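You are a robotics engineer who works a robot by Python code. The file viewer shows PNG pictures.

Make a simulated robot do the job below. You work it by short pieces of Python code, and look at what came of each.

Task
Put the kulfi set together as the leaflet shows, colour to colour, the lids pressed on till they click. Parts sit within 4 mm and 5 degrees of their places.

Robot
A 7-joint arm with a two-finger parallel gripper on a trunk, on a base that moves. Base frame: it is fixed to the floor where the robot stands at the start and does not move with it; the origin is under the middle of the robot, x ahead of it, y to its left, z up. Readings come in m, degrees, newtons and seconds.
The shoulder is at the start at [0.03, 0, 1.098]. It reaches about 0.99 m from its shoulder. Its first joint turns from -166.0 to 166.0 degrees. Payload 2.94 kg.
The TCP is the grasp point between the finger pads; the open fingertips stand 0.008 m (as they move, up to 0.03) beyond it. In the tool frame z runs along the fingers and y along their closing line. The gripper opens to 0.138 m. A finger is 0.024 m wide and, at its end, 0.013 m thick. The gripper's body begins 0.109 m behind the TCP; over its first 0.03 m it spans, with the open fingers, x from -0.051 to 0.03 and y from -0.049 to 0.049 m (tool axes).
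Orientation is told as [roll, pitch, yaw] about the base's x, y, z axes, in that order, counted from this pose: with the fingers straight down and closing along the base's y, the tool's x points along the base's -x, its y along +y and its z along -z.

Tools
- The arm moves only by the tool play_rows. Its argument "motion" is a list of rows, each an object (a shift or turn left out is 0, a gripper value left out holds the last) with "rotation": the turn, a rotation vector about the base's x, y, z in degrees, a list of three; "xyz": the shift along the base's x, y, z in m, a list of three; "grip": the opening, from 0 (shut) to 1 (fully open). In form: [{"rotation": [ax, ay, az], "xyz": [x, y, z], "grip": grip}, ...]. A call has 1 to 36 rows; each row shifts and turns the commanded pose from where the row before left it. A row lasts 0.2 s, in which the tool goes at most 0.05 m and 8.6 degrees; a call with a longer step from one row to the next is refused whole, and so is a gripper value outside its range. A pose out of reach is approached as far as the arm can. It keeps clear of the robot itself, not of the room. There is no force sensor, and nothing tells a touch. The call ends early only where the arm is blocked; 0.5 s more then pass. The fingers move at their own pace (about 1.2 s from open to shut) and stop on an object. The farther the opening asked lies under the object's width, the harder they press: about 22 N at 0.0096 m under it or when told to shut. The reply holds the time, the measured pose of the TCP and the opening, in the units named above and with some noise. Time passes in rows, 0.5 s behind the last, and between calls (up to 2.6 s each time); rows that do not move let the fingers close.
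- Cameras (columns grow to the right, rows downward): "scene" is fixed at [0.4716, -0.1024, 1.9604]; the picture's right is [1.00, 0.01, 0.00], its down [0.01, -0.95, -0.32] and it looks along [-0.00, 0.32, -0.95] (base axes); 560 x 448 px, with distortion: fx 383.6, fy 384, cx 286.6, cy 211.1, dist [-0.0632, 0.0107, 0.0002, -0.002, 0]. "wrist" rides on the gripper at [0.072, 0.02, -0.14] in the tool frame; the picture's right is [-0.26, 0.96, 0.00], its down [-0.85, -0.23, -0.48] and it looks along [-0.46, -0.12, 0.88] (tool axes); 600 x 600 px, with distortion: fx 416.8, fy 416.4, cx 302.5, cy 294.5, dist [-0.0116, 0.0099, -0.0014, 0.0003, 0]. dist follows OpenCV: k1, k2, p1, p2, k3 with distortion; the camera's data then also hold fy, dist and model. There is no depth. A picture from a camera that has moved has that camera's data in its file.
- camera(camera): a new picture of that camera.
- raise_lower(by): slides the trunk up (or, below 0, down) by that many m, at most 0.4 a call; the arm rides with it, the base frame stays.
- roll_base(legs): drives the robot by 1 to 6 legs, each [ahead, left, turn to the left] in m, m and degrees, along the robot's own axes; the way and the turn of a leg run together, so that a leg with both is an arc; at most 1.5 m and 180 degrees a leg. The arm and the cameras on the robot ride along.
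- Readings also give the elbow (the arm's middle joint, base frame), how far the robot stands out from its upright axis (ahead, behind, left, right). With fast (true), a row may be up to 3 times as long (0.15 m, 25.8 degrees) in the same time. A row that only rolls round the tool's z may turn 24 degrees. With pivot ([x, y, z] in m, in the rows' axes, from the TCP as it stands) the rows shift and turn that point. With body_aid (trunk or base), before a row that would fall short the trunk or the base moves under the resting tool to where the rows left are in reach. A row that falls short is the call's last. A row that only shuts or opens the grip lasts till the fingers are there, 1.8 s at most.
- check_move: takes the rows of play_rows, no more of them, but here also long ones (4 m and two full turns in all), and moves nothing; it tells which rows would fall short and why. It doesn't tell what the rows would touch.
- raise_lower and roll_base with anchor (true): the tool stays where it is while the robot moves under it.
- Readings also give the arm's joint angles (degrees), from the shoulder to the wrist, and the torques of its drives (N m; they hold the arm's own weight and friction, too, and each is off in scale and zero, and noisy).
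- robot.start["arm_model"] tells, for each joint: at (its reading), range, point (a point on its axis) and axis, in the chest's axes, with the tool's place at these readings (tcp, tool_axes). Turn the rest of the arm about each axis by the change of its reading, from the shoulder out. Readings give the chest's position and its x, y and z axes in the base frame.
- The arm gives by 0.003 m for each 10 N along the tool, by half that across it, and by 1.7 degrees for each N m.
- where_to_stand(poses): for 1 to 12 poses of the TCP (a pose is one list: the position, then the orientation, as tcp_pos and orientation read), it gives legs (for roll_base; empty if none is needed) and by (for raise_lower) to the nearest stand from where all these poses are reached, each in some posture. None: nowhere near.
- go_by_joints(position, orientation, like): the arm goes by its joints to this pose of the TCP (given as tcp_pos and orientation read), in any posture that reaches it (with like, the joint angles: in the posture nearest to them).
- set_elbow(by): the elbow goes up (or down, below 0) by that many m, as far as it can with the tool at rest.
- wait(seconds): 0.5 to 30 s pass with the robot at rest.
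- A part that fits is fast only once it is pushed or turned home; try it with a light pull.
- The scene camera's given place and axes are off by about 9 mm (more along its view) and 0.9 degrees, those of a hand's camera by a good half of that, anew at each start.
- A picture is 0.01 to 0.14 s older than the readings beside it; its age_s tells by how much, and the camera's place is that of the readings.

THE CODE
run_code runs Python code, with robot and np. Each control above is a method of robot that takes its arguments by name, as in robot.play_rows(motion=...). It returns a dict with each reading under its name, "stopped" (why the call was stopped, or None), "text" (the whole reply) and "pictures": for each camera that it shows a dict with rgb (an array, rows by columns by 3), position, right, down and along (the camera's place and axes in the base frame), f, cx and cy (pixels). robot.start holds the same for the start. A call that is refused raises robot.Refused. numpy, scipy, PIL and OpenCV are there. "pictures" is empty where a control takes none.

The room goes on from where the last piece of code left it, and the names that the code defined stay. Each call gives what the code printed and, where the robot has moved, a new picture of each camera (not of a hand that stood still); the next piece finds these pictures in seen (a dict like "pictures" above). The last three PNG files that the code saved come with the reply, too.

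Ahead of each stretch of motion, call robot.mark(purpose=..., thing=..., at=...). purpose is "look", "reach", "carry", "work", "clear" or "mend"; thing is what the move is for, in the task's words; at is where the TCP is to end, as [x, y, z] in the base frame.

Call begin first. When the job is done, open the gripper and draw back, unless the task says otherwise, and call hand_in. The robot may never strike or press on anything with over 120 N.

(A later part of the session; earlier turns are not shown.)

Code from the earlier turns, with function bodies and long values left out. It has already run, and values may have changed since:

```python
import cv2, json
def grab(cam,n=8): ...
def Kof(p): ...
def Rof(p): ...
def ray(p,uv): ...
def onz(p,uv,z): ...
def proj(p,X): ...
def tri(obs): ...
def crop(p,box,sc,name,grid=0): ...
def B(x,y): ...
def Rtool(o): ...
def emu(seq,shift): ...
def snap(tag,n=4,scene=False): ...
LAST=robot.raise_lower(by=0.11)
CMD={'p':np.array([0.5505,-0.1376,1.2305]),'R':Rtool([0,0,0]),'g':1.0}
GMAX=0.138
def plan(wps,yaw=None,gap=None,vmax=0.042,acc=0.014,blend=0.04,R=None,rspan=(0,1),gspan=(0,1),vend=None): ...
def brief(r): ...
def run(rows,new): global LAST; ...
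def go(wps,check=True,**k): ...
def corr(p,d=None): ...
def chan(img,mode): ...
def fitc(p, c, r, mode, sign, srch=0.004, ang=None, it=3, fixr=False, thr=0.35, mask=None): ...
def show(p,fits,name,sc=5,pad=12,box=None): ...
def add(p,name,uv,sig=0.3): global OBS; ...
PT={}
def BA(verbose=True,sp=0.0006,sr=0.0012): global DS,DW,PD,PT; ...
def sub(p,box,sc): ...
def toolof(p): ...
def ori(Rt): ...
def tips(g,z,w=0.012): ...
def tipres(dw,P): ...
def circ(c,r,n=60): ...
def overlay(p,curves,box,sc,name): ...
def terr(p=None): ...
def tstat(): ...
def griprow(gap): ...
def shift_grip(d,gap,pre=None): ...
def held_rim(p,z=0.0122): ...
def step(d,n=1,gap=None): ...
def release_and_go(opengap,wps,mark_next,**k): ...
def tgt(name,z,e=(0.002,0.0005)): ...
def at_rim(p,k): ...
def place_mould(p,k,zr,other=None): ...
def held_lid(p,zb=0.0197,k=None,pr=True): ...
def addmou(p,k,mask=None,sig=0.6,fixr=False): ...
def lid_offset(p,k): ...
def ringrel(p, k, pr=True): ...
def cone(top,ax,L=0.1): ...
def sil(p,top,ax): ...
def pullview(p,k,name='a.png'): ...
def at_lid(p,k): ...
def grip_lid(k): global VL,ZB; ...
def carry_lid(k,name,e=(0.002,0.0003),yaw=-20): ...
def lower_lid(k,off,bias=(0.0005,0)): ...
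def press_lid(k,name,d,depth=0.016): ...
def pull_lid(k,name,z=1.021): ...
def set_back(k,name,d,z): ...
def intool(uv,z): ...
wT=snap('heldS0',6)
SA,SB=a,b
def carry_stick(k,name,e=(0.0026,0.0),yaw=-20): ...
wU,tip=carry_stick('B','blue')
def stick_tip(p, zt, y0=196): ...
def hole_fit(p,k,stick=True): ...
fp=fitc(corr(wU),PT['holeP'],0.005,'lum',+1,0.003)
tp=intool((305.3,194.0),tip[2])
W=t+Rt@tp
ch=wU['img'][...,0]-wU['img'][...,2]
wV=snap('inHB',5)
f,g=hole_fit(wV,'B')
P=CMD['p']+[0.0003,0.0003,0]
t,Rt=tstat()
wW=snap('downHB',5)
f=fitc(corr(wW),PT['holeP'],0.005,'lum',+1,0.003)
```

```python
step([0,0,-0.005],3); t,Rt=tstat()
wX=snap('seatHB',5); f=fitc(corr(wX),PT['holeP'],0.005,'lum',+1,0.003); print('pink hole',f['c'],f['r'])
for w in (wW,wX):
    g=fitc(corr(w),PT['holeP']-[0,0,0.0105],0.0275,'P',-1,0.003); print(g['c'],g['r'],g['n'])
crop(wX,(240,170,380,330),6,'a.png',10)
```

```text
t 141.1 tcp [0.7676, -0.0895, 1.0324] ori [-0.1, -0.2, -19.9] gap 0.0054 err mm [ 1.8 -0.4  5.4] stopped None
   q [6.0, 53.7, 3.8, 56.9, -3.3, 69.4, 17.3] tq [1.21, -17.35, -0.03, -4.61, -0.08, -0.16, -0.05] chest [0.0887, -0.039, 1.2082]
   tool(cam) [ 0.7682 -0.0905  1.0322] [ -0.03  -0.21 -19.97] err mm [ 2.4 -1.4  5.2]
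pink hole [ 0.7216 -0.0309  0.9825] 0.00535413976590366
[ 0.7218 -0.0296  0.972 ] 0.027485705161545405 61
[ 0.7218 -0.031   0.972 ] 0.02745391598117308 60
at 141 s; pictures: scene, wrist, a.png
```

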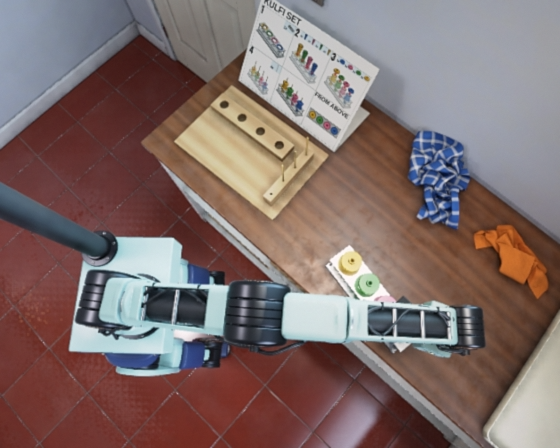

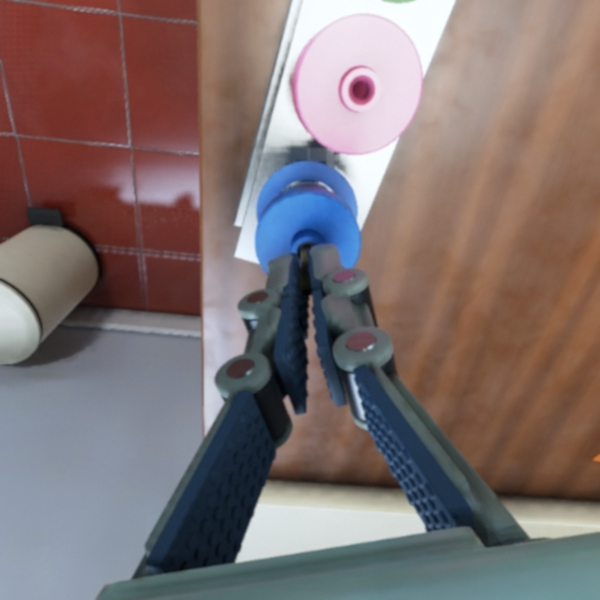

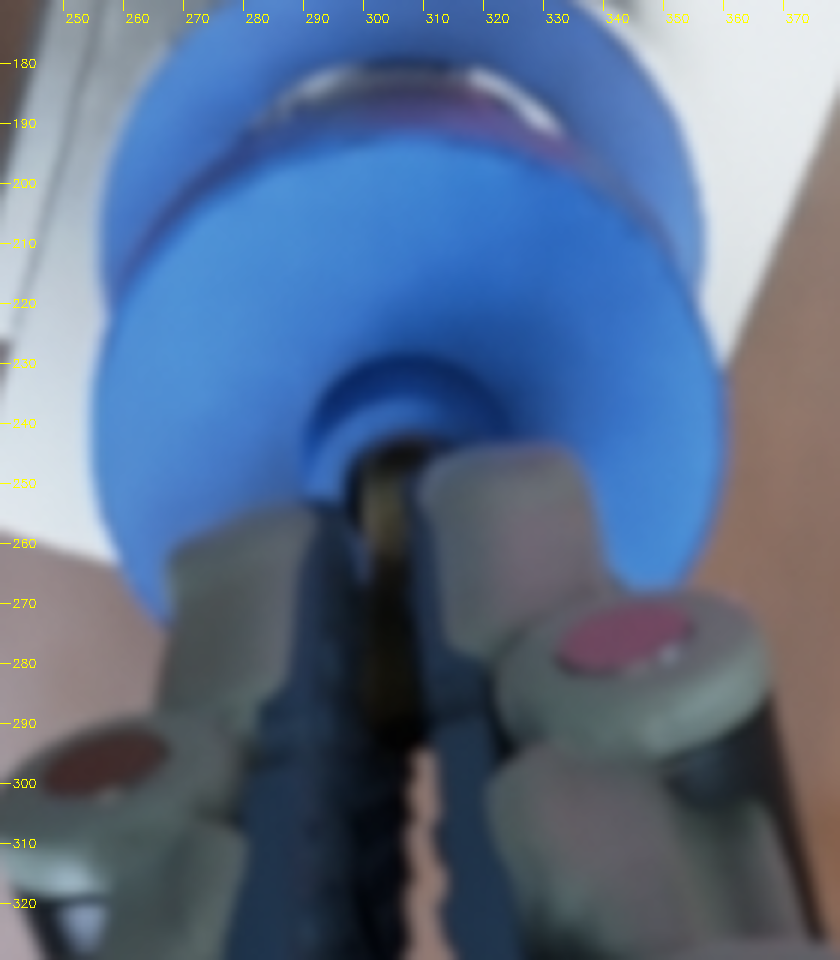

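```python
def leave_stick(name,unload):
    p=CMD['p']; robot.mark(purpose='clear',thing='stick in the '+name+' mould',at=[p[0],p[1],1.09])
    run([{'xyz':[0,0,float(unload)],'grip':0.016/GMAX},griprow(0.028)],{'p':p+[0,0,unload],'g':0.028/GMAX})
def reach_stick(i,nm,yaw):
    p=CMD['p']; g=tgt('top%d'%i,1.025,(0.0018,0.001))
    robot.mark(purpose='reach',thing=nm+' stick',at=[float(x) for x in g])
    go([(p[0],p[1],1.095),(g[0],g[1],1.085),g],yaw=yaw,blend=[0.032,0.032],rspan=(0.1,0.8),vend=0.007); t,Rt=tstat()
    w=snap('atS%d'%i,6); overlay(w,[circ(PT['top%d'%i],0.0025,12),circ(PT['sb%d'%i],0.0025,12)],(260,190,360,320),8,'a.png'); return w
add(wT,'top1',(431.5,327.5),1.5); add(wT,'top2',(542.5,361),1.5)
leave_stick('blue',0.004)
wS=reach_stick(1,'second',-3)
def find_stick(p):
    # top: brightest blob near the image centre; base: dark socket ring
    L=cv2.GaussianBlur(p['img'][...,:2].mean(2),(0,0),1.5); sub=L[284:306,298:318]; j=np.unravel_index(sub.argmax(),sub.shape); return (298+j[1],284+j[0])
print(find_stick(wS))
```

```text
t 141.9 tcp [0.7666, -0.0886, 1.0298] ori [-0.1, -0.2, -19.9] gap 0.0281 err mm [ 0.8  0.5 -1.2] stopped None
   q [6.1, 53.4, 3.8, 57.6, -3.3, 69.0, 17.3] tq [0.83, -22.98, -0.02, -7.49, -0.12, -0.02, -0.12] chest [0.0899, -0.0402, 1.2083]
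t 146.1 tcp [0.4528, 0.3381, 1.0248] ori [0.1, 0.1, -3.0] gap 0.0281 err mm [ 1.   0.2 -0.2] stopped None
   q [-38.3, 32.0, 13.4, 99.2, -9.0, 49.8, 58.6] tq [1.09, -18.46, 0.93, -6.0, -0.04, -0.09, -0.13] chest [0.0897, -0.0402, 1.2083]
   tool(cam) [0.4554 0.3376 1.0253] [ 0.16  0.09 -3.02] err mm [ 3.6 -0.3  0.3]
(np.int64(308), np.int64(294))
at 146 s; pictures: scene, wrist, a.png
```

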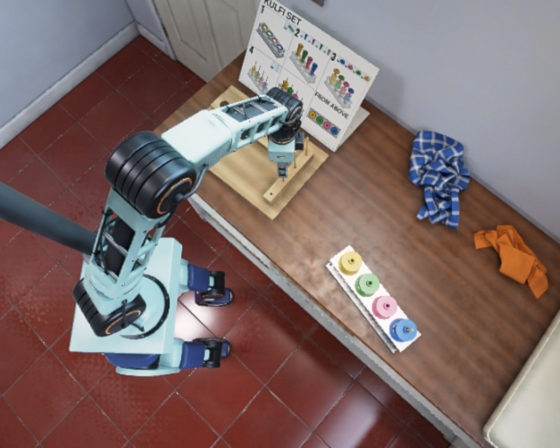

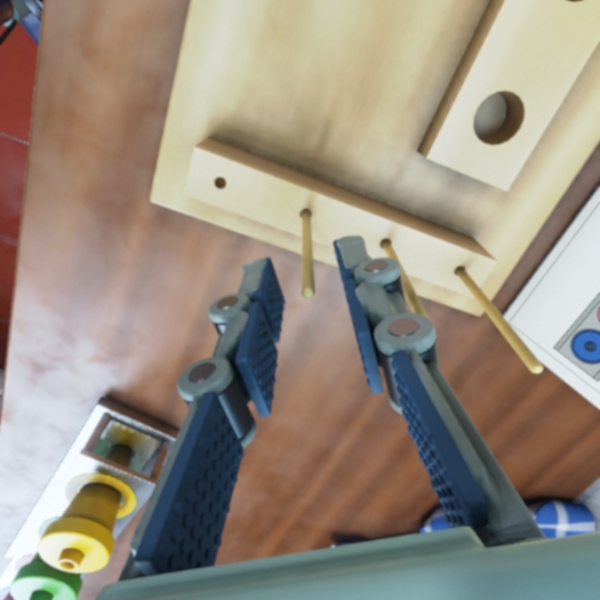

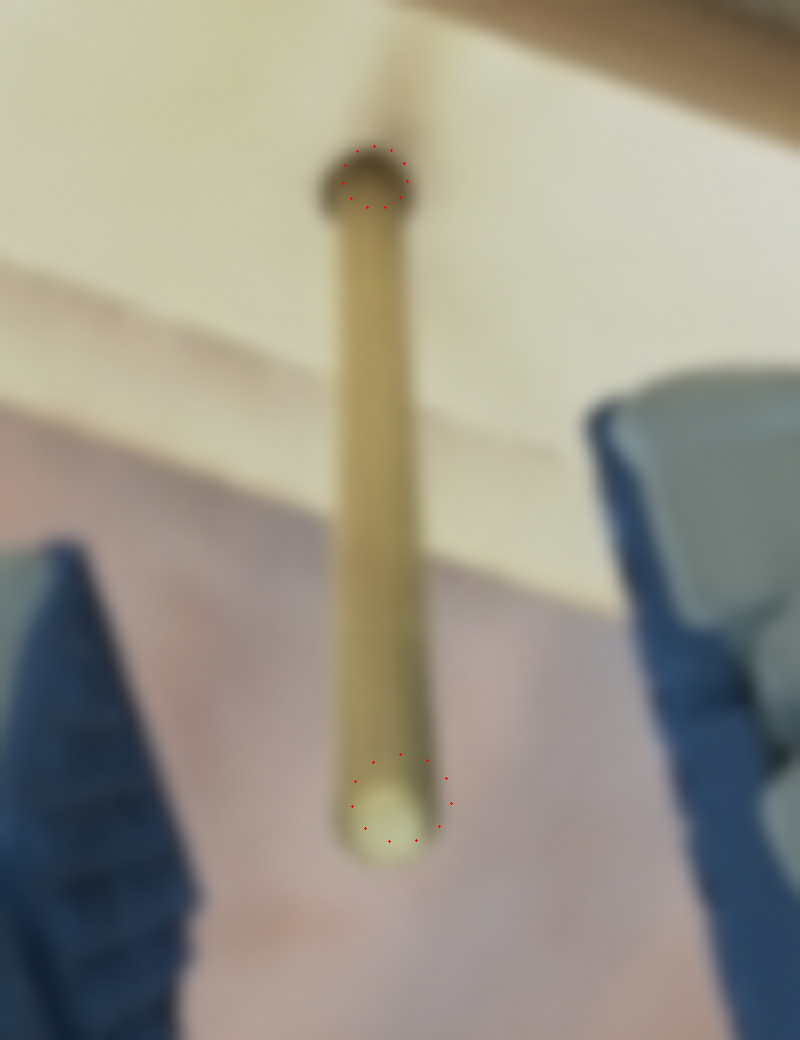

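```python
def grip_stick(w,top,base):
    global SA,SB
    t,Rt=toolof(w); zt=0.5*(t[2]+w['rd']['tcp_pos'][2])
    a=intool(top,zt-1.0164); b=intool(base,zt-0.9124); print('stick in tool',a,b)
    if abs(a[1])>0.0008:
        d=Rt@np.array([0,a[1],0]); d[2]=0; shift_grip(d,0.0,0.016)
    else: run([griprow(0.0)],{'g':0.0})
    tstat(); w2=snap('heldS',5)
    SA=a*[1,0,1]; SB=b*[1,0,1]+[0,0.0002,0]; crop(w2,(275,195,335,305),8,'b.png',10); return w2
wT=grip_stick(wS,(307.8,292.3),(305.6,213.5))
PT['holeP']=np.array([0.7222,-0.0292,0.9825])
wU,tip=carry_stick('P','pink',e=(0.003,0.0005)); print(tip)
t,Rt=toolof(wU)
f,g=hole_fit(wU,'P')
overlay(wU,[circ(f['c'],0.0052,24),circ(t+Rt@tip,0.0025,12)],(265,150,345,230),12,'a.png')
W=t+Rt@tip; print('offset',(f['c']-W)*1000,(g['c']-W)*1000)
```

```text
stick in tool [0.0008 0.0001 0.0087] [0.0009 0.     0.1127]
t 146.8 tcp [0.4528, 0.3381, 1.0249] ori [0.1, 0.1, -3.0] gap 0.0054 err mm [ 1.   0.2 -0.1] stopped None
   q [-38.3, 32.0, 13.4, 99.3, -9.0, 49.8, 58.6] tq [1.11, -17.63, 0.89, -6.23, -0.07, 0.03, -0.09] chest [0.0897, -0.0402, 1.2083]
   tool(cam) [0.4554 0.3375 1.0254] [ 0.16  0.08 -3.01] err mm [ 3.6 -0.4  0.4]
t 150.8 tcp [0.7227, -0.0321, 1.154] ori [-0.1, -0.1, -20.2] gap 0.0054 err mm [ 2.7 -1.8  0.8] stopped None
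   q [-0.5, 39.1, 0.7, 63.2, -0.6, 77.7, 21.4] tq [0.81, -21.56, -0.35, -7.9, -0.17, -0.06, 0.05] chest [0.0898, -0.0402, 1.2083]
   tool(cam) [ 0.7235 -0.0316  1.1542] [ -0.14  -0.11 -20.3 ] err mm [ 3.5 -1.3  1. ]
[0.001  0.0003 0.1587]
hole [ 0.7222 -0.0299  0.9825] 0.0051 45 0.17 lid outline [ 0.7224 -0.0298  0.972 ] 27 0.15
offset [ -0.7036   1.5773 -13.0204] [ -0.4966   1.6028 -23.5204]
at 151 s; pictures: scene, wrist, b.png, a.png
```

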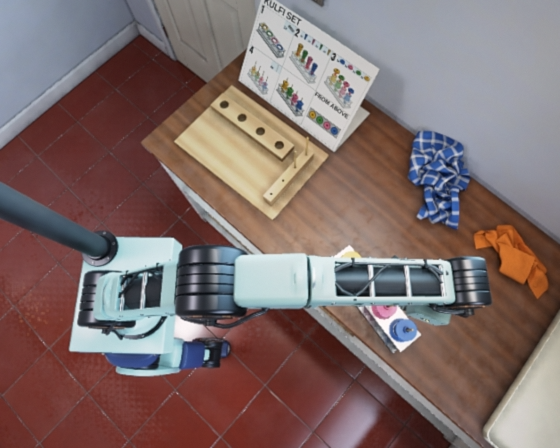

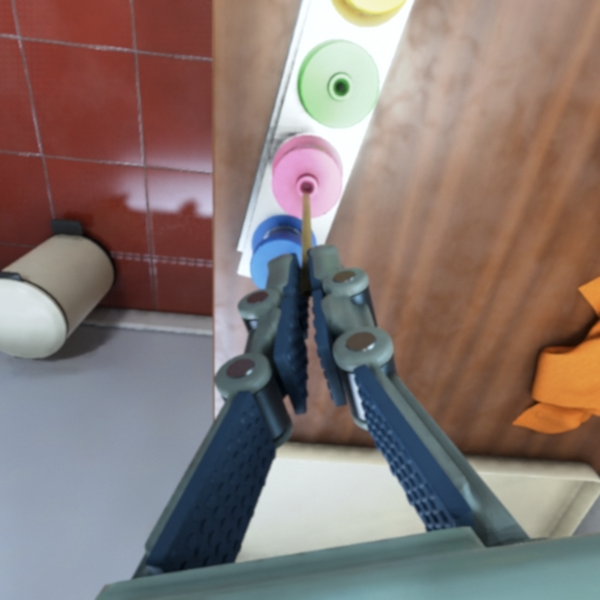

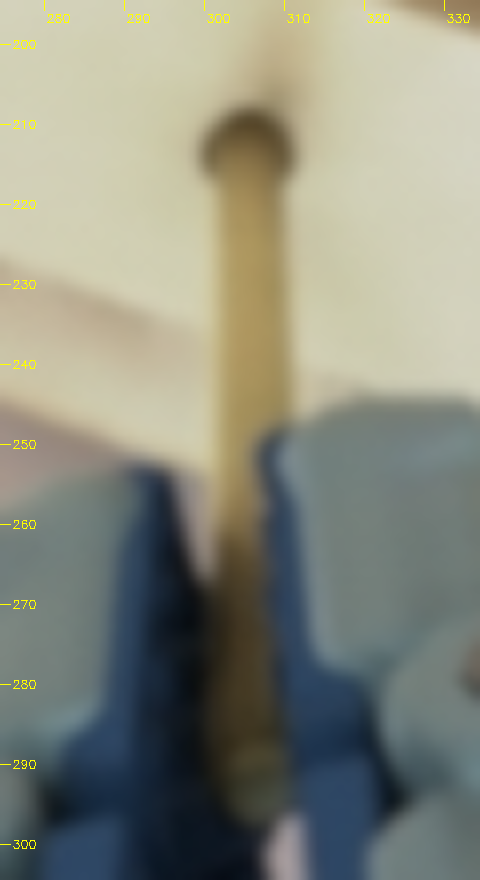

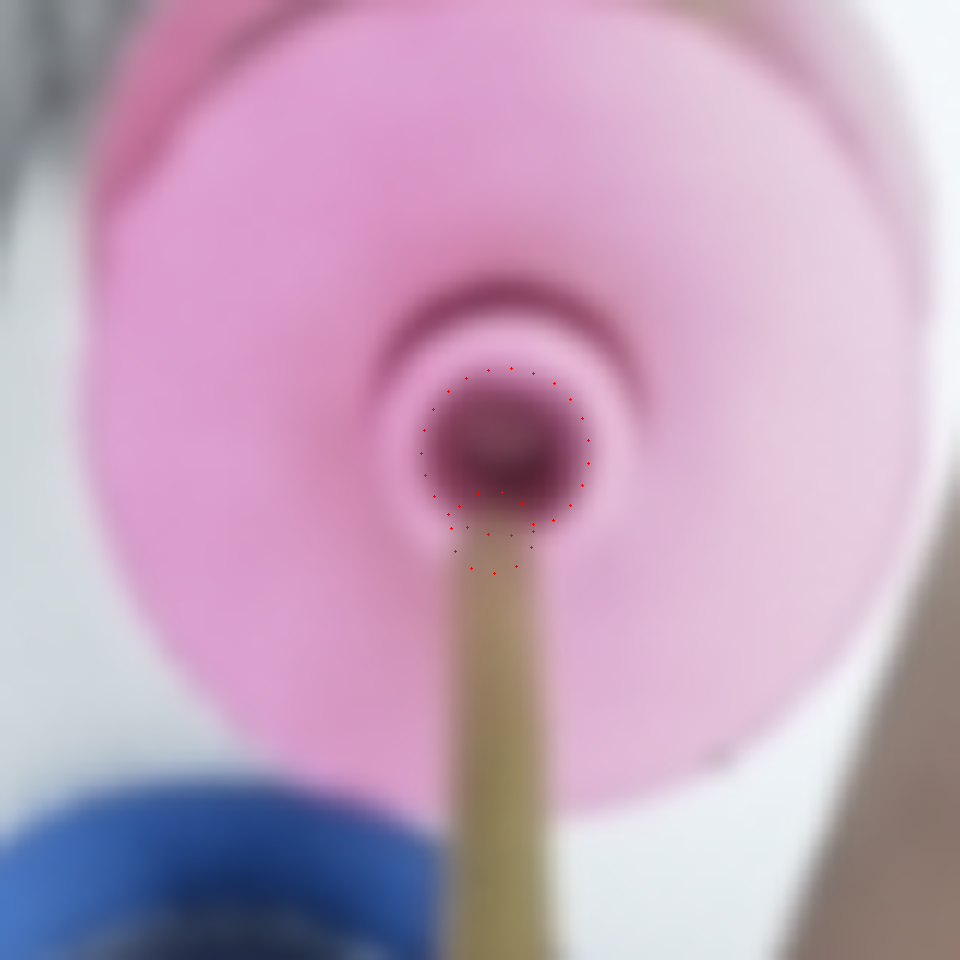

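```python
def insert_stick(k,name,d):
    P=CMD['p']+[d[0],d[1],0]; zs=0.8735+tip[2]
    robot.mark(purpose='work',thing='stick into the '+name+' lid',at=[P[0],P[1],zs])
    go([(P[0],P[1],P[2]-0.005),(P[0],P[1],P[2]-0.027)],acc=0.004,vend=0.005,blend=0.004); t,Rt=tstat()
    w=snap('inH'+k,4); f,g=hole_fit(w,k); ax=t+Rt@(tip*(t[2]-0.9825)/tip[2]); print('axis-hole mm',(ax-f['c'])*1000)
    crop(w,(255,150,355,300),5,'a.png',10)
    ez=0.5*(t[2]+LAST['tcp_pos'][2])-CMD['p'][2]
    assert ez<0.002 and np.linalg.norm((ax-f['c'])[:2])<0.002,'check'
    P=CMD['p'].copy(); P[:2]+=0.6*(f['c']-ax)[:2]
    go([(P[0],P[1],zs-0.003)],acc=0.007,vmax=0.018,vend=0.003); tstat()
    w=snap('seatH'+k,4); crop(w,(240,170,380,330),5,'b.png',10); return w
wX=insert_stick('P','pink',(-0.0008,0.0016))
f=fitc(corr(wX),PT['holeG'],0.005,'lum',+1,0.003); print('green hole',f['c'],f['r'])
f2=fitc(corr(wU),PT['holeG'],0.005,'lum',+1,0.003); print('green hole',f2['c'],f2['r'])
```

```text
t 152.1 tcp [0.7217, -0.029, 1.1261] ori [-0.1, -0.1, -20.2] gap 0.0054 err mm [ 2.5 -0.3 -0.1] stopped None
   q [-0.7, 39.7, 0.7, 66.7, -0.6, 73.5, 21.6] tq [0.71, -22.07, -0.66, -7.8, -0.14, -0.06, -0.09] chest [0.0897, -0.0401, 1.2083]
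   tool(cam) [ 0.7223 -0.0293  1.1262] [ -0.1   -0.2  -20.17] err mm [ 3.  -0.6  0. ]
hole [ 0.7223 -0.0298  0.9825] 0.0053 56 0.15 lid outline [ 0.7225 -0.03    0.972 ] 26 0.18
axis-hole mm [-0.4287  0.689  -0.003 ]
t 154.2 tcp [0.7206, -0.0281, 1.0318] ori [-0.1, -0.2, -20.2] gap 0.0054 err mm [1.1 1.  2.6] stopped None
   q [-0.8, 44.8, 0.5, 73.6, -0.5, 61.5, 21.6] tq [0.43, -17.0, -0.17, -4.52, -0.11, -0.13, -0.11] chest [0.0877, -0.0393, 1.2084]
   tool(cam) [ 0.7227 -0.0305  1.0325] [ -0.02  -0.22 -20.22] err mm [ 3.3 -1.4  3.3]
green hole [0.681  0.0265 0.9825] 0.005376662770218781
green hole [0.6807 0.0275 0.9825] 0.005225353815902493
at 154 s; pictures: scene, wrist, a.png, b.png
```

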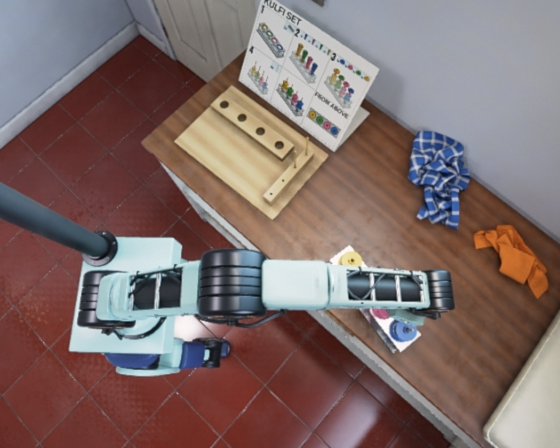

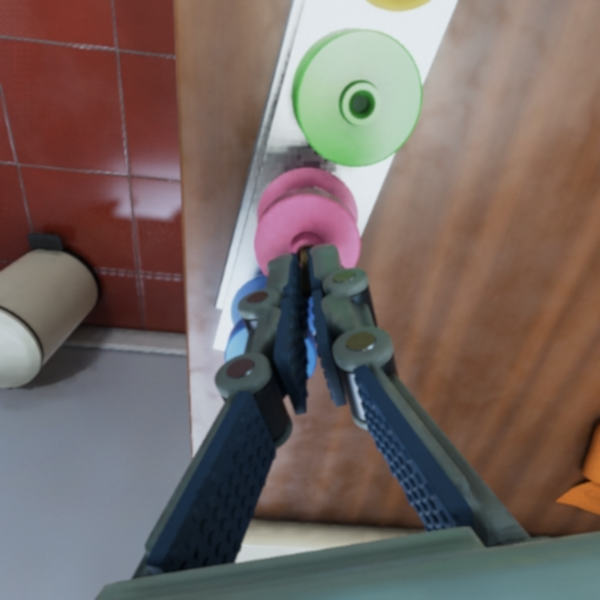

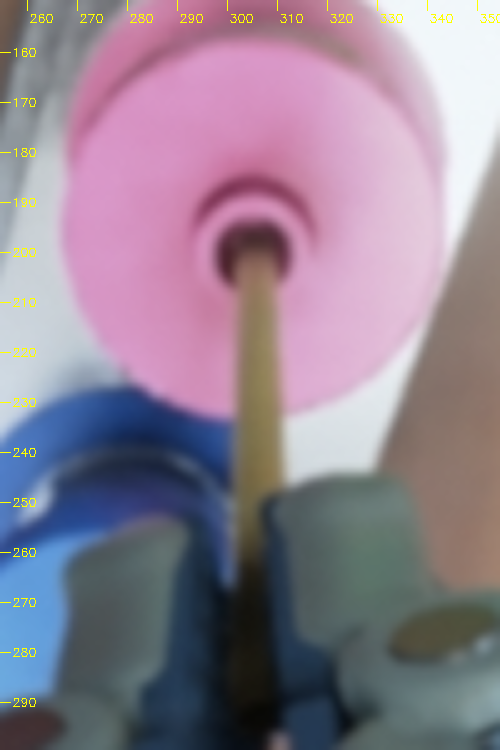

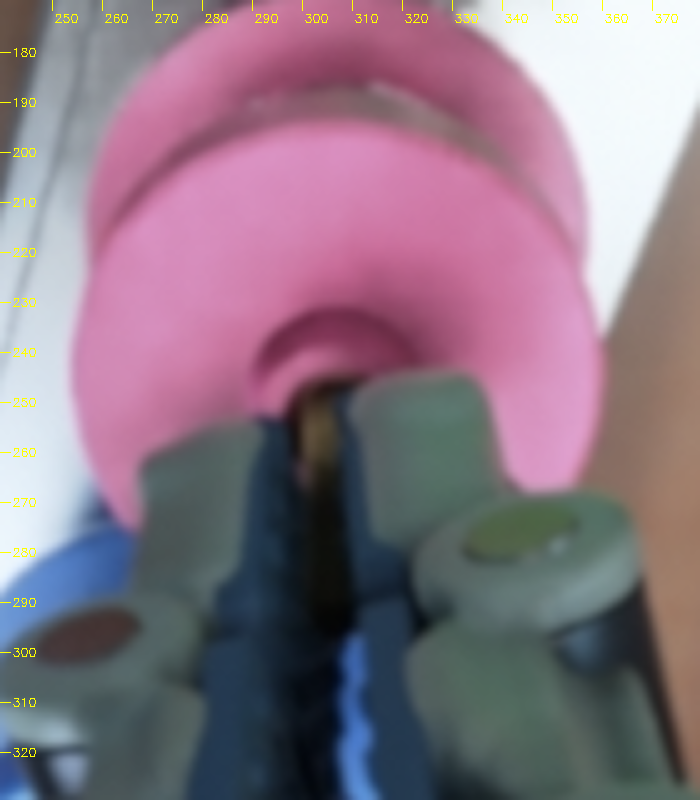

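```python
PT['holeG']=np.array([0.6809,0.0275,0.9825])
leave_stick('pink',0.003)
wS=reach_stick(2,'third',0); print(find_stick(wS))
```

```text
t 154.9 tcp [0.722, -0.028, 1.0309] ori [0.0, -0.2, -20.2] gap 0.0279 err mm [ 2.5  1.1 -1.3] stopped None
   q [-0.9, 44.6, 0.5, 74.0, -0.5, 61.2, 21.7] tq [0.97, -21.86, -0.05, -7.45, -0.05, 0.13, -0.07] chest [0.0894, -0.0394, 1.209]
t 159.0 tcp [0.4881, 0.3808, 1.0249] ori [0.1, 0.0, 0.1] gap 0.0279 err mm [ 1.7 -0.  -0.1] stopped None
   q [-41.1, 39.1, 11.3, 86.0, -8.6, 55.6, 54.7] tq [0.94, -20.27, 0.81, -6.73, 0.0, -0.12, -0.07] chest [0.0894, -0.0394, 1.2086]
   tool(cam) [0.4884 0.3812 1.0258] [ 0.17 -0.11  0.04] err mm [1.9 0.4 0.8]
(np.int64(309), np.int64(294))
at 159 s; pictures: scene, wrist, a.png
```

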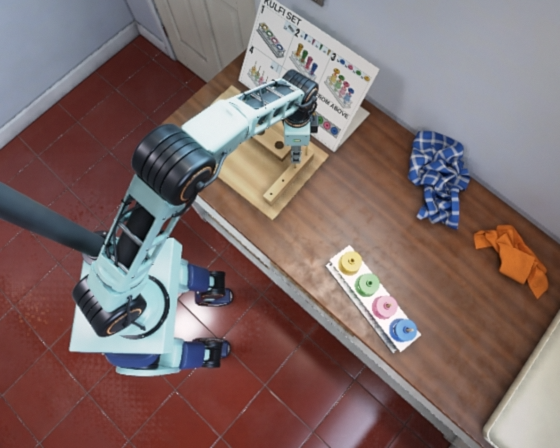

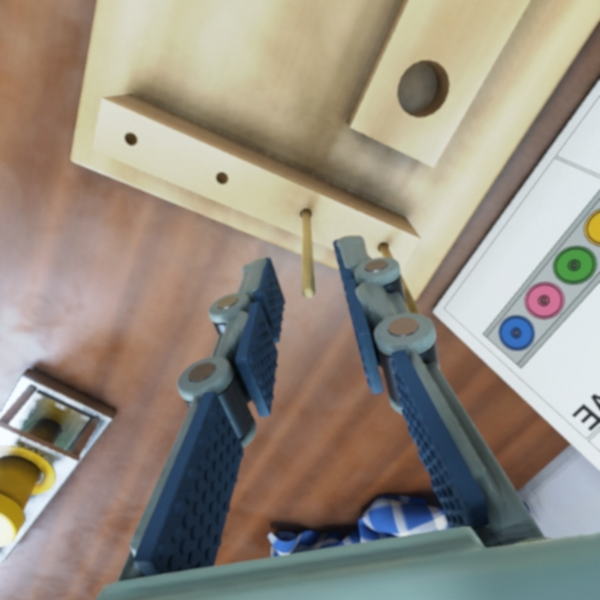

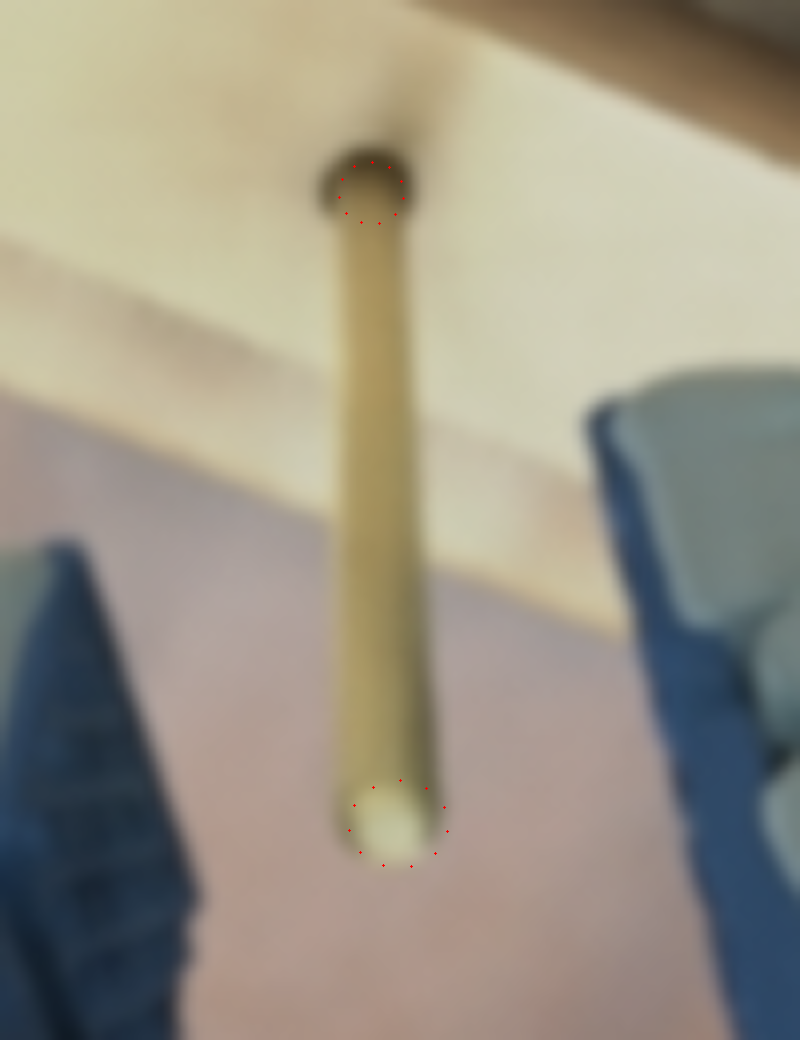

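```python
wT=grip_stick(wS,(308.2,292.4),(305.6,213.2))
wU,tip=carry_stick('G','green',e=(0.0032,-0.0006)); print(tip)
t,Rt=toolof(wU)
f,g=hole_fit(wU,'G')
overlay(wU,[circ(f['c'],0.0052,24),circ(t+Rt@tip,0.0025,12)],(265,150,345,230),12,'a.png')
W=t+Rt@tip; print('offset',(f['c']-W)*1000,(g['c']-W)*1000)
```

```text
stick in tool [0.0006 0.0002 0.0089] [0.001  0.     0.1129]
t 159.7 tcp [0.4881, 0.3807, 1.025] ori [0.1, 0.0, 0.1] gap 0.0053 err mm [ 1.7 -0.1  0. ] stopped None
   q [-41.1, 39.1, 11.3, 86.0, -8.6, 55.6, 54.7] tq [0.72, -19.62, 0.86, -7.21, -0.12, 0.03, -0.09] chest [0.0894, -0.0394, 1.2086]
   tool(cam) [0.4884 0.3812 1.0259] [ 0.17 -0.12  0.04] err mm [2.  0.4 0.9]
t 163.4 tcp [0.6784, 0.0269, 1.1525] ori [0.0, -0.2, -20.1] gap 0.0053 err mm [-0.4 -0.5 -0.9] stopped None
   q [-6.7, 31.8, 0.4, 75.4, -0.4, 72.7, 27.3] tq [0.45, -19.15, -0.49, -7.71, -0.23, -0.11, 0.0] chest [0.0894, -0.0394, 1.2086]
   tool(cam) [0.6803 0.0285 1.1537] [  0.01  -0.34 -20.09] err mm [1.6 1.1 0.3]
[0.0012 0.0003 0.1589]
hole [0.681  0.0283 0.9825] 0.0052 51 0.21 lid outline [0.6811 0.0286 0.972 ] 26 0.22
offset [  0.8106  -0.6318 -12.2959] [  0.8875  -0.3395 -22.7959]
at 163 s; pictures: scene, wrist, b.png, a.png
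```

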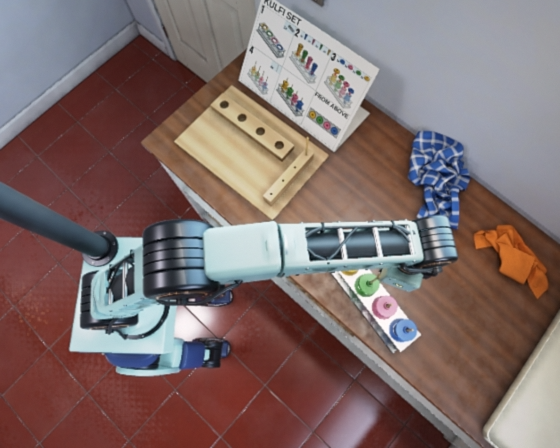

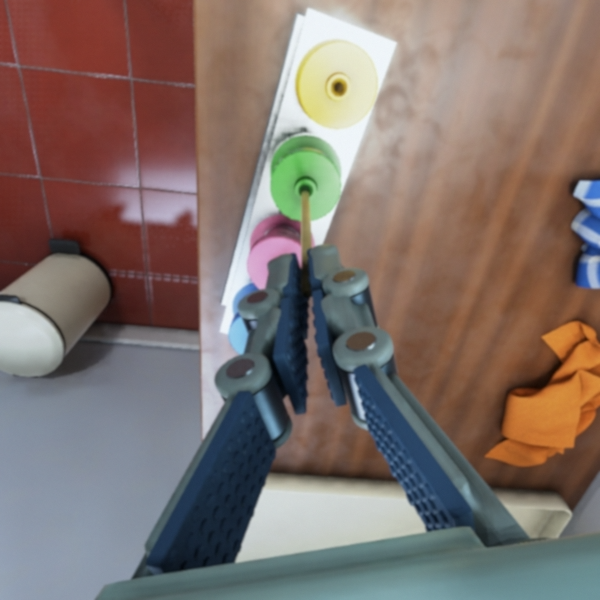

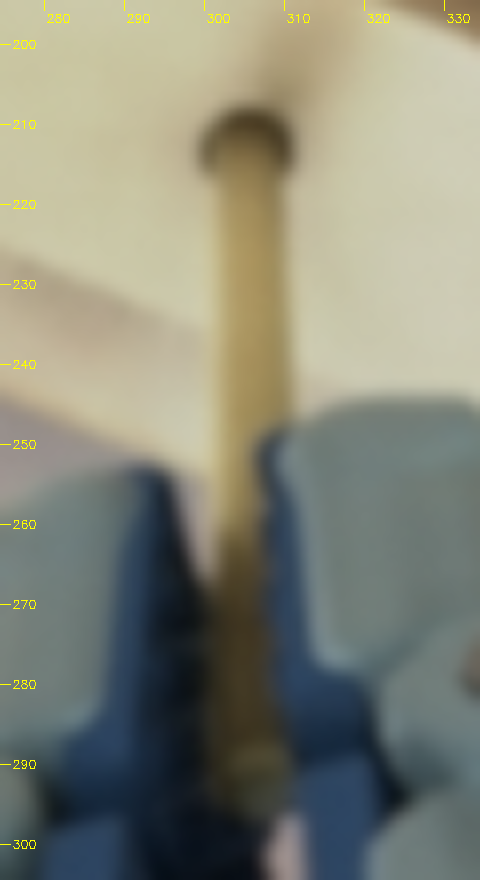

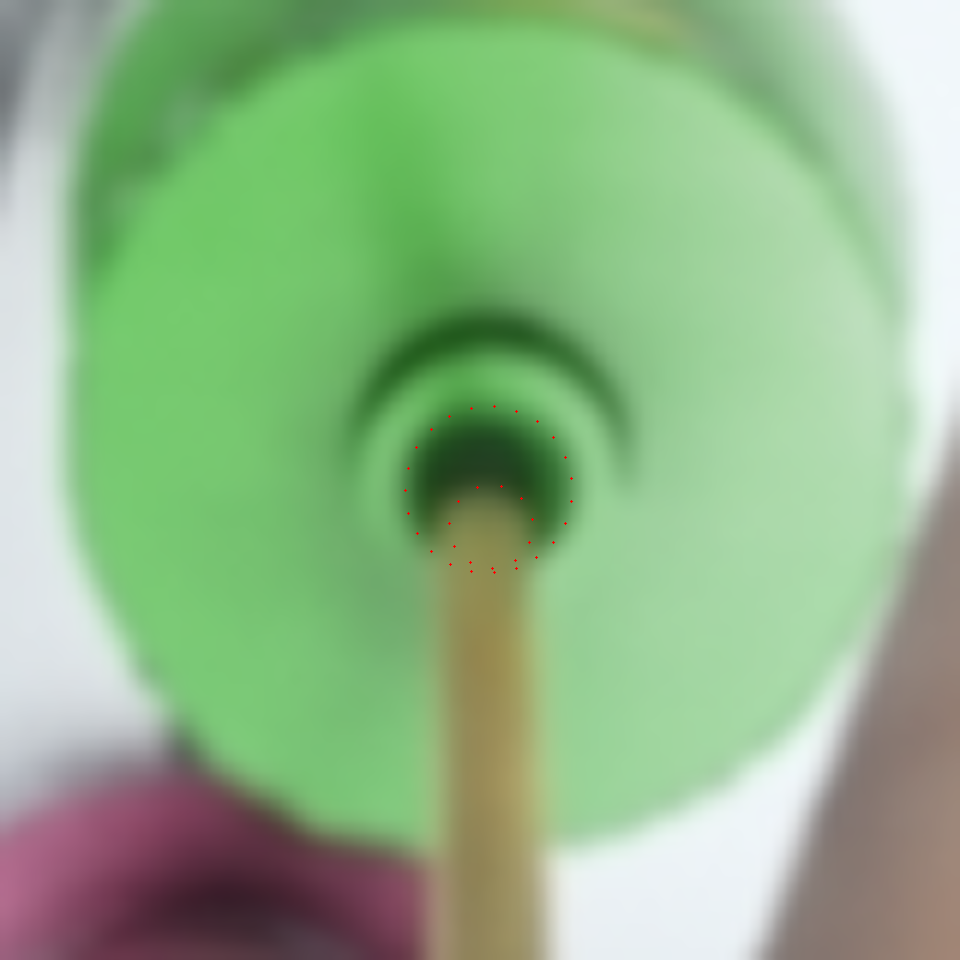

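```python
wX=insert_stick('G','green',(0.0008,0.0))
for w in (wX,wU):
    f=fitc(corr(w),PT['holeY'],0.005,'lum',+1,0.003); print('yellow hole',f['c'],f['r'])
```

```text
t 164.8 tcp [0.6809, 0.0284, 1.1267] ori [-0.1, -0.2, -20.0] gap 0.0053 err mm [1.3 1.  0.3] stopped None
   q [-6.7, 33.2, 0.4, 77.6, -0.4, 69.0, 27.2] tq [0.69, -19.12, -0.26, -7.76, -0.09, -0.07, -0.05] chest [0.0895, -0.0394, 1.2086]
   tool(cam) [0.6825 0.0273 1.1267] [ -0.11  -0.26 -20.  ] err mm [ 3.  -0.1  0.2]
hole [0.6813 0.0269 0.9825] 0.0052 53 0.11 lid outline [0.6818 0.0267 0.972 ] 29 0.36
axis-hole mm [ 0.7761  0.5102 -0.0101]
t 166.8 tcp [0.6805, 0.028, 1.0327] ori [0.0, -0.4, -20.0] gap 0.0053 err mm [1.4 0.9 3.3] stopped None
   q [-6.8, 39.0, 0.2, 84.0, -0.4, 56.7, 27.2] tq [1.28, -15.42, -0.19, -4.42, -0.05, -0.24, -0.08] chest [0.0886, -0.0398, 1.2087]
   tool(cam) [0.6838 0.0269 1.0332] [  0.13  -0.45 -20.04] err mm [ 4.7 -0.2  3.8]
yellow hole [0.6389 0.0852 0.9825] 0.005354530984023
yellow hole [0.6373 0.0863 0.9825] 0.005191438918769824
at 167 s; pictures: scene, wrist, a.png, b.png
```

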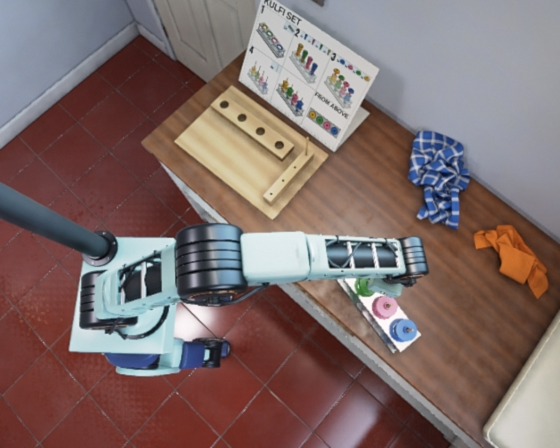

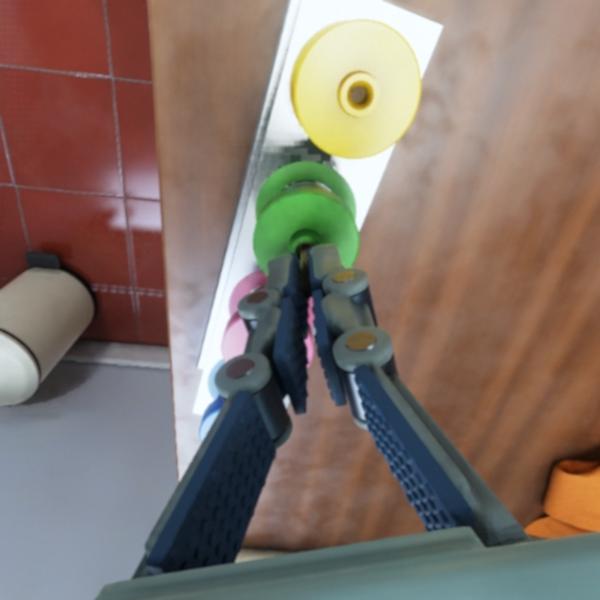

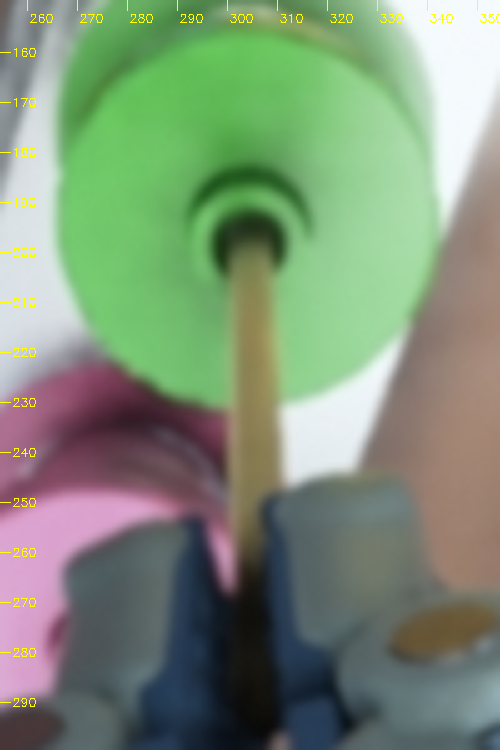

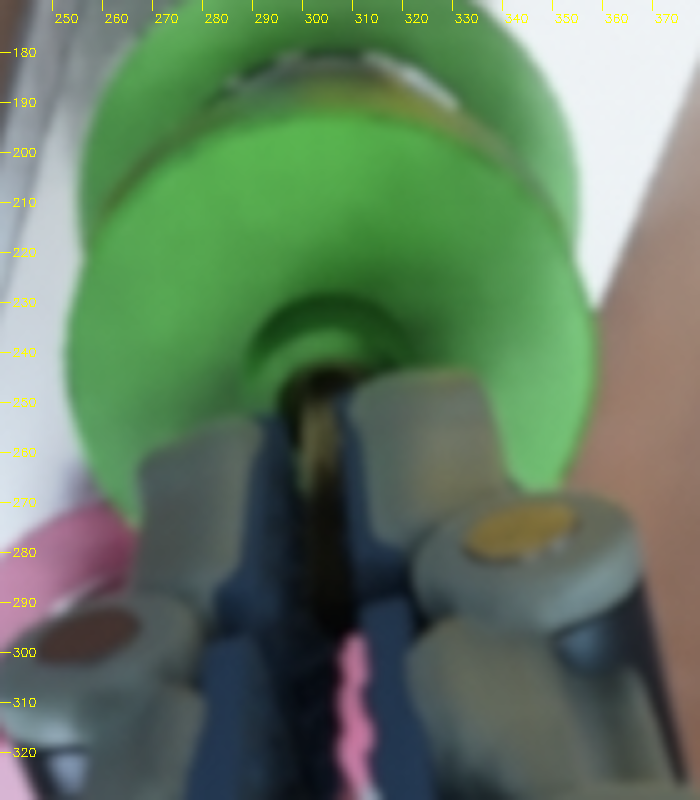

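```python
PT['holeY']=np.array([0.6378,0.0857,0.9825])
leave_stick('green',0.003)
wS=reach_stick(3,'fourth',0); print(find_stick(wS))
```

```text
t 167.5 tcp [0.68, 0.0272, 1.0321] ori [-0.2, 0.1, -20.0] gap 0.028 err mm [ 0.9  0.1 -0.3] stopped None
   q [-6.7, 39.2, 0.3, 83.9, -0.3, 57.1, 27.1] tq [1.09, -20.47, 0.05, -6.77, -0.1, -0.08, -0.08] chest [0.09, -0.0403, 1.2086]
t 171.3 tcp [0.52, 0.4231, 1.0239] ori [0.2, 0.0, 0.2] gap 0.028 err mm [-0.6  0.1 -1.1] stopped None
   q [-43.3, 47.4, 9.8, 70.5, -8.0, 62.6, 53.5] tq [0.48, -21.78, 1.11, -7.08, -0.11, 0.03, -0.05] chest [0.0901, -0.0403, 1.2083]
   tool(cam) [0.523  0.4228 1.0246] [ 0.15 -0.02  0.18] err mm [ 2.4 -0.2 -0.4]
(np.int64(310), np.int64(296))
at 171 s; pictures: scene, wrist, a.png
```

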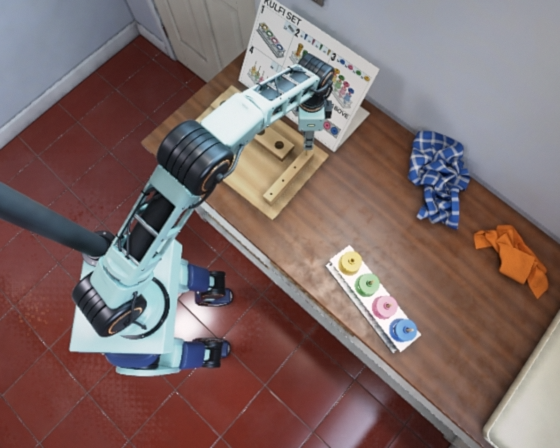

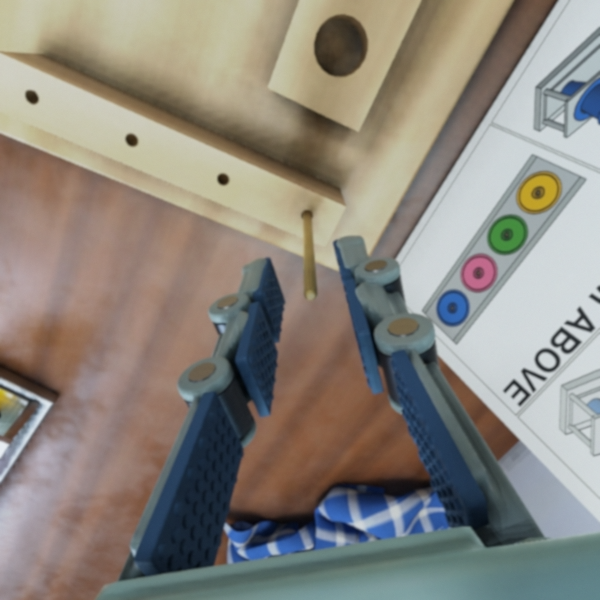

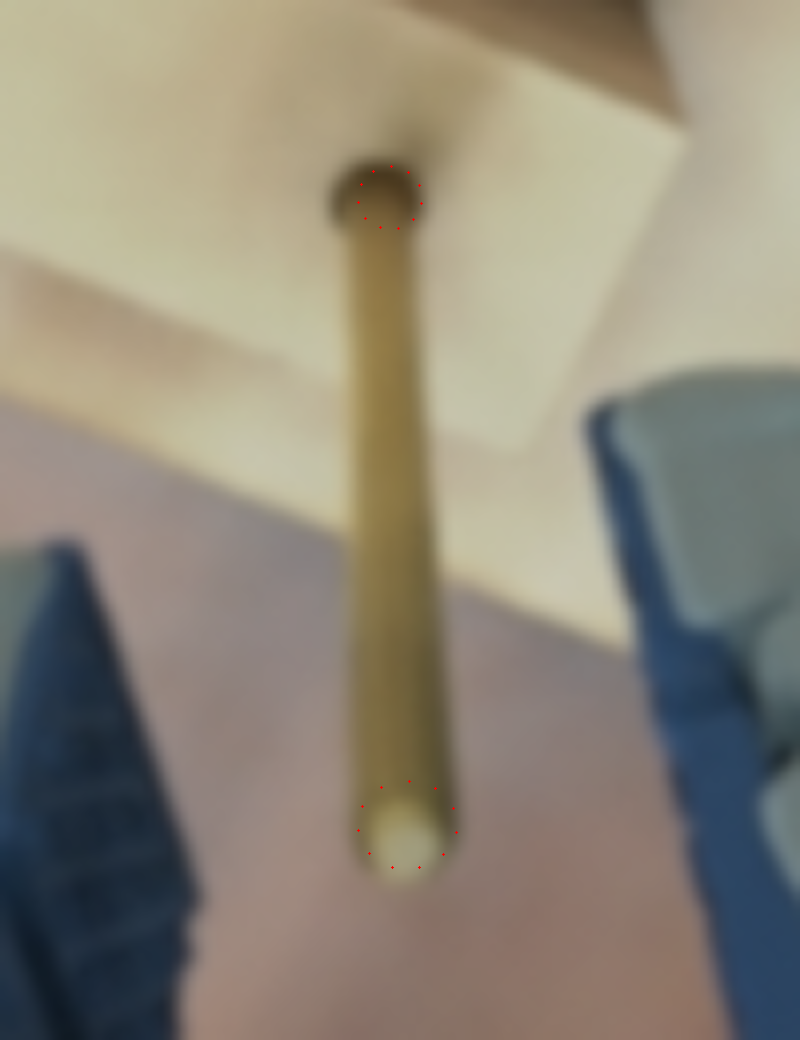

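```python
wT=grip_stick(wS,(310.2,294.6),(306.9,214.8))
wU,tip=carry_stick('Y','yellow',e=(0.0028,0.0)); print(tip)
t,Rt=toolof(wU)
f,g=hole_fit(wU,'Y')
overlay(wU,[circ(f['c'],0.0052,24),circ(t+Rt@tip,0.0025,12)],(265,150,345,230),12,'a.png')
W=t+Rt@tip; print('offset',(f['c']-W)*1000,(g['c']-W)*1000)
```

```text
stick in tool [0.     0.0009 0.0078] [0.0002 0.0006 0.1118]
t 172.3 tcp [0.5223, 0.4251, 1.0256] ori [0.2, 0.0, 0.2] gap 0.0057 err mm [1.7 1.2 0.6] stopped None
   q [-43.4, 47.5, 9.8, 70.3, -8.0, 62.8, 53.6] tq [0.8, -21.64, 0.9, -7.12, -0.12, 0.02, -0.02] chest [0.0901, -0.0403, 1.2083]
   tool(cam) [0.5231 0.4242 1.0251] [ 0.14 -0.06  0.14] err mm [2.5 0.3 0.1]
t 175.9 tcp [0.6364, 0.0851, 1.1524] ori [0.0, 0.1, -19.8] gap 0.0057 err mm [ 1.3 -0.2  0.1] stopped None
   q [-13.0, 26.7, 0.8, 83.7, -0.3, 69.6, 33.7] tq [0.58, -17.67, -0.3, -8.03, -0.1, -0.06, -0.06] chest [0.0901, -0.0402, 1.2083]
   tool(cam) [0.6376 0.0849 1.1514] [  0.07   0.02 -19.97] err mm [ 2.4 -0.5 -0.9]
[0.0003 0.0003 0.1578]
hole [0.6373 0.0854 0.9825] 0.0051 52 0.25 lid outline [0.6373 0.0856 0.972 ] 23 0.18
offset [ -0.1263  -0.084  -11.103 ] [ -0.1592   0.1091 -21.603 ]
at 176 s; pictures: scene, wrist, b.png, a.png
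```

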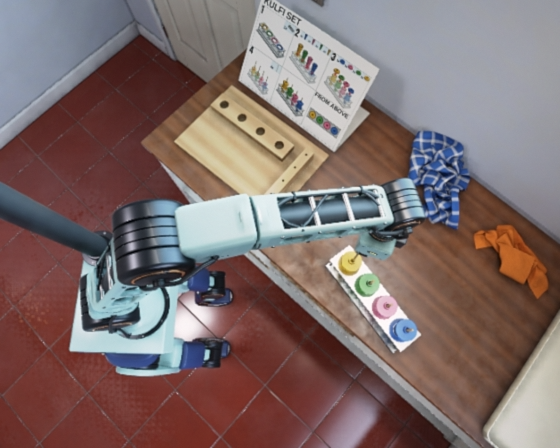

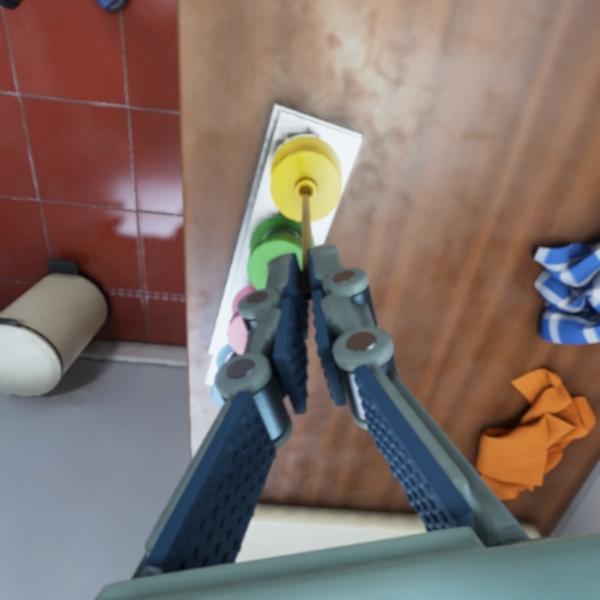

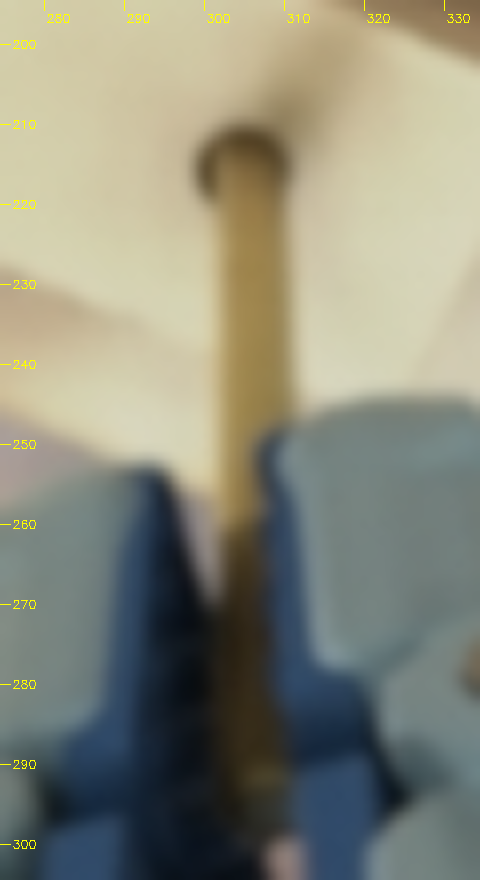

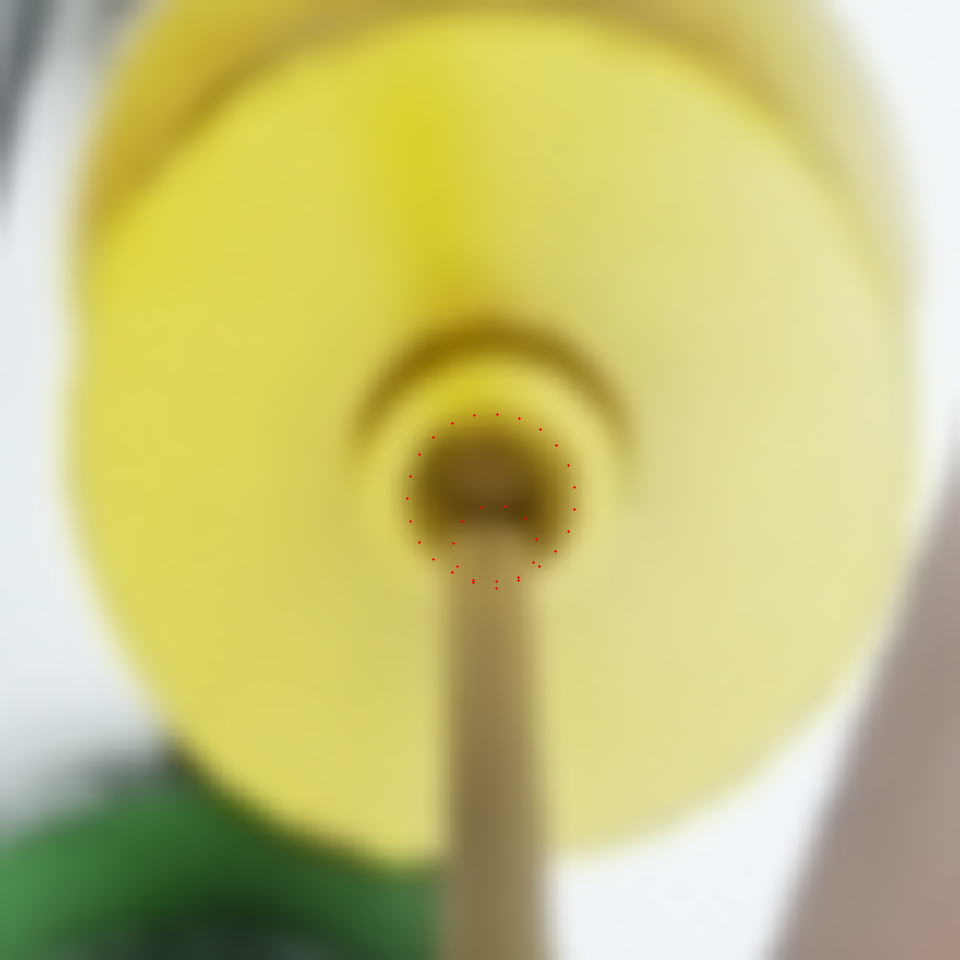

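```python
wX=insert_stick('Y','yellow',(-0.0003,0.0004))
```

```text
t 177.2 tcp [0.6359, 0.0854, 1.1243] ori [0.0, 0.1, -19.8] gap 0.0057 err mm [ 1.1 -0.3 -1. ] stopped None
   q [-13.1, 28.0, 0.8, 86.4, -0.3, 65.7, 33.7] tq [1.04, -17.93, -0.43, -7.78, -0.11, -0.02, -0.11] chest [0.0901, -0.0403, 1.2083]
   tool(cam) [0.6383 0.0848 1.1238] [ -0.03   0.   -19.87] err mm [ 3.4 -0.9 -1.5]
hole [0.638  0.0849 0.9825] 0.0052 55 0.08 lid outline [0.638  0.0851 0.972 ] 24 0.25
axis-hole mm [0.1209 0.1504 0.0038]
t 179.2 tcp [0.6374, 0.0854, 1.0324] ori [0.0, -0.1, -19.8] gap 0.0057 err mm [ 2.6 -0.3  4.1] stopped None
   q [-13.2, 34.5, 0.6, 92.1, -0.4, 53.3, 33.8] tq [0.48, -12.35, -0.78, -3.99, -0.23, -0.22, -0.05] chest [0.0886, -0.0402, 1.2076]
   tool(cam) [0.6381 0.0856 1.0331] [  0.13  -0.18 -19.9 ] err mm [ 3.3 -0.   4.7]
at 179 s; pictures: scene, wrist, a.png, b.png
```

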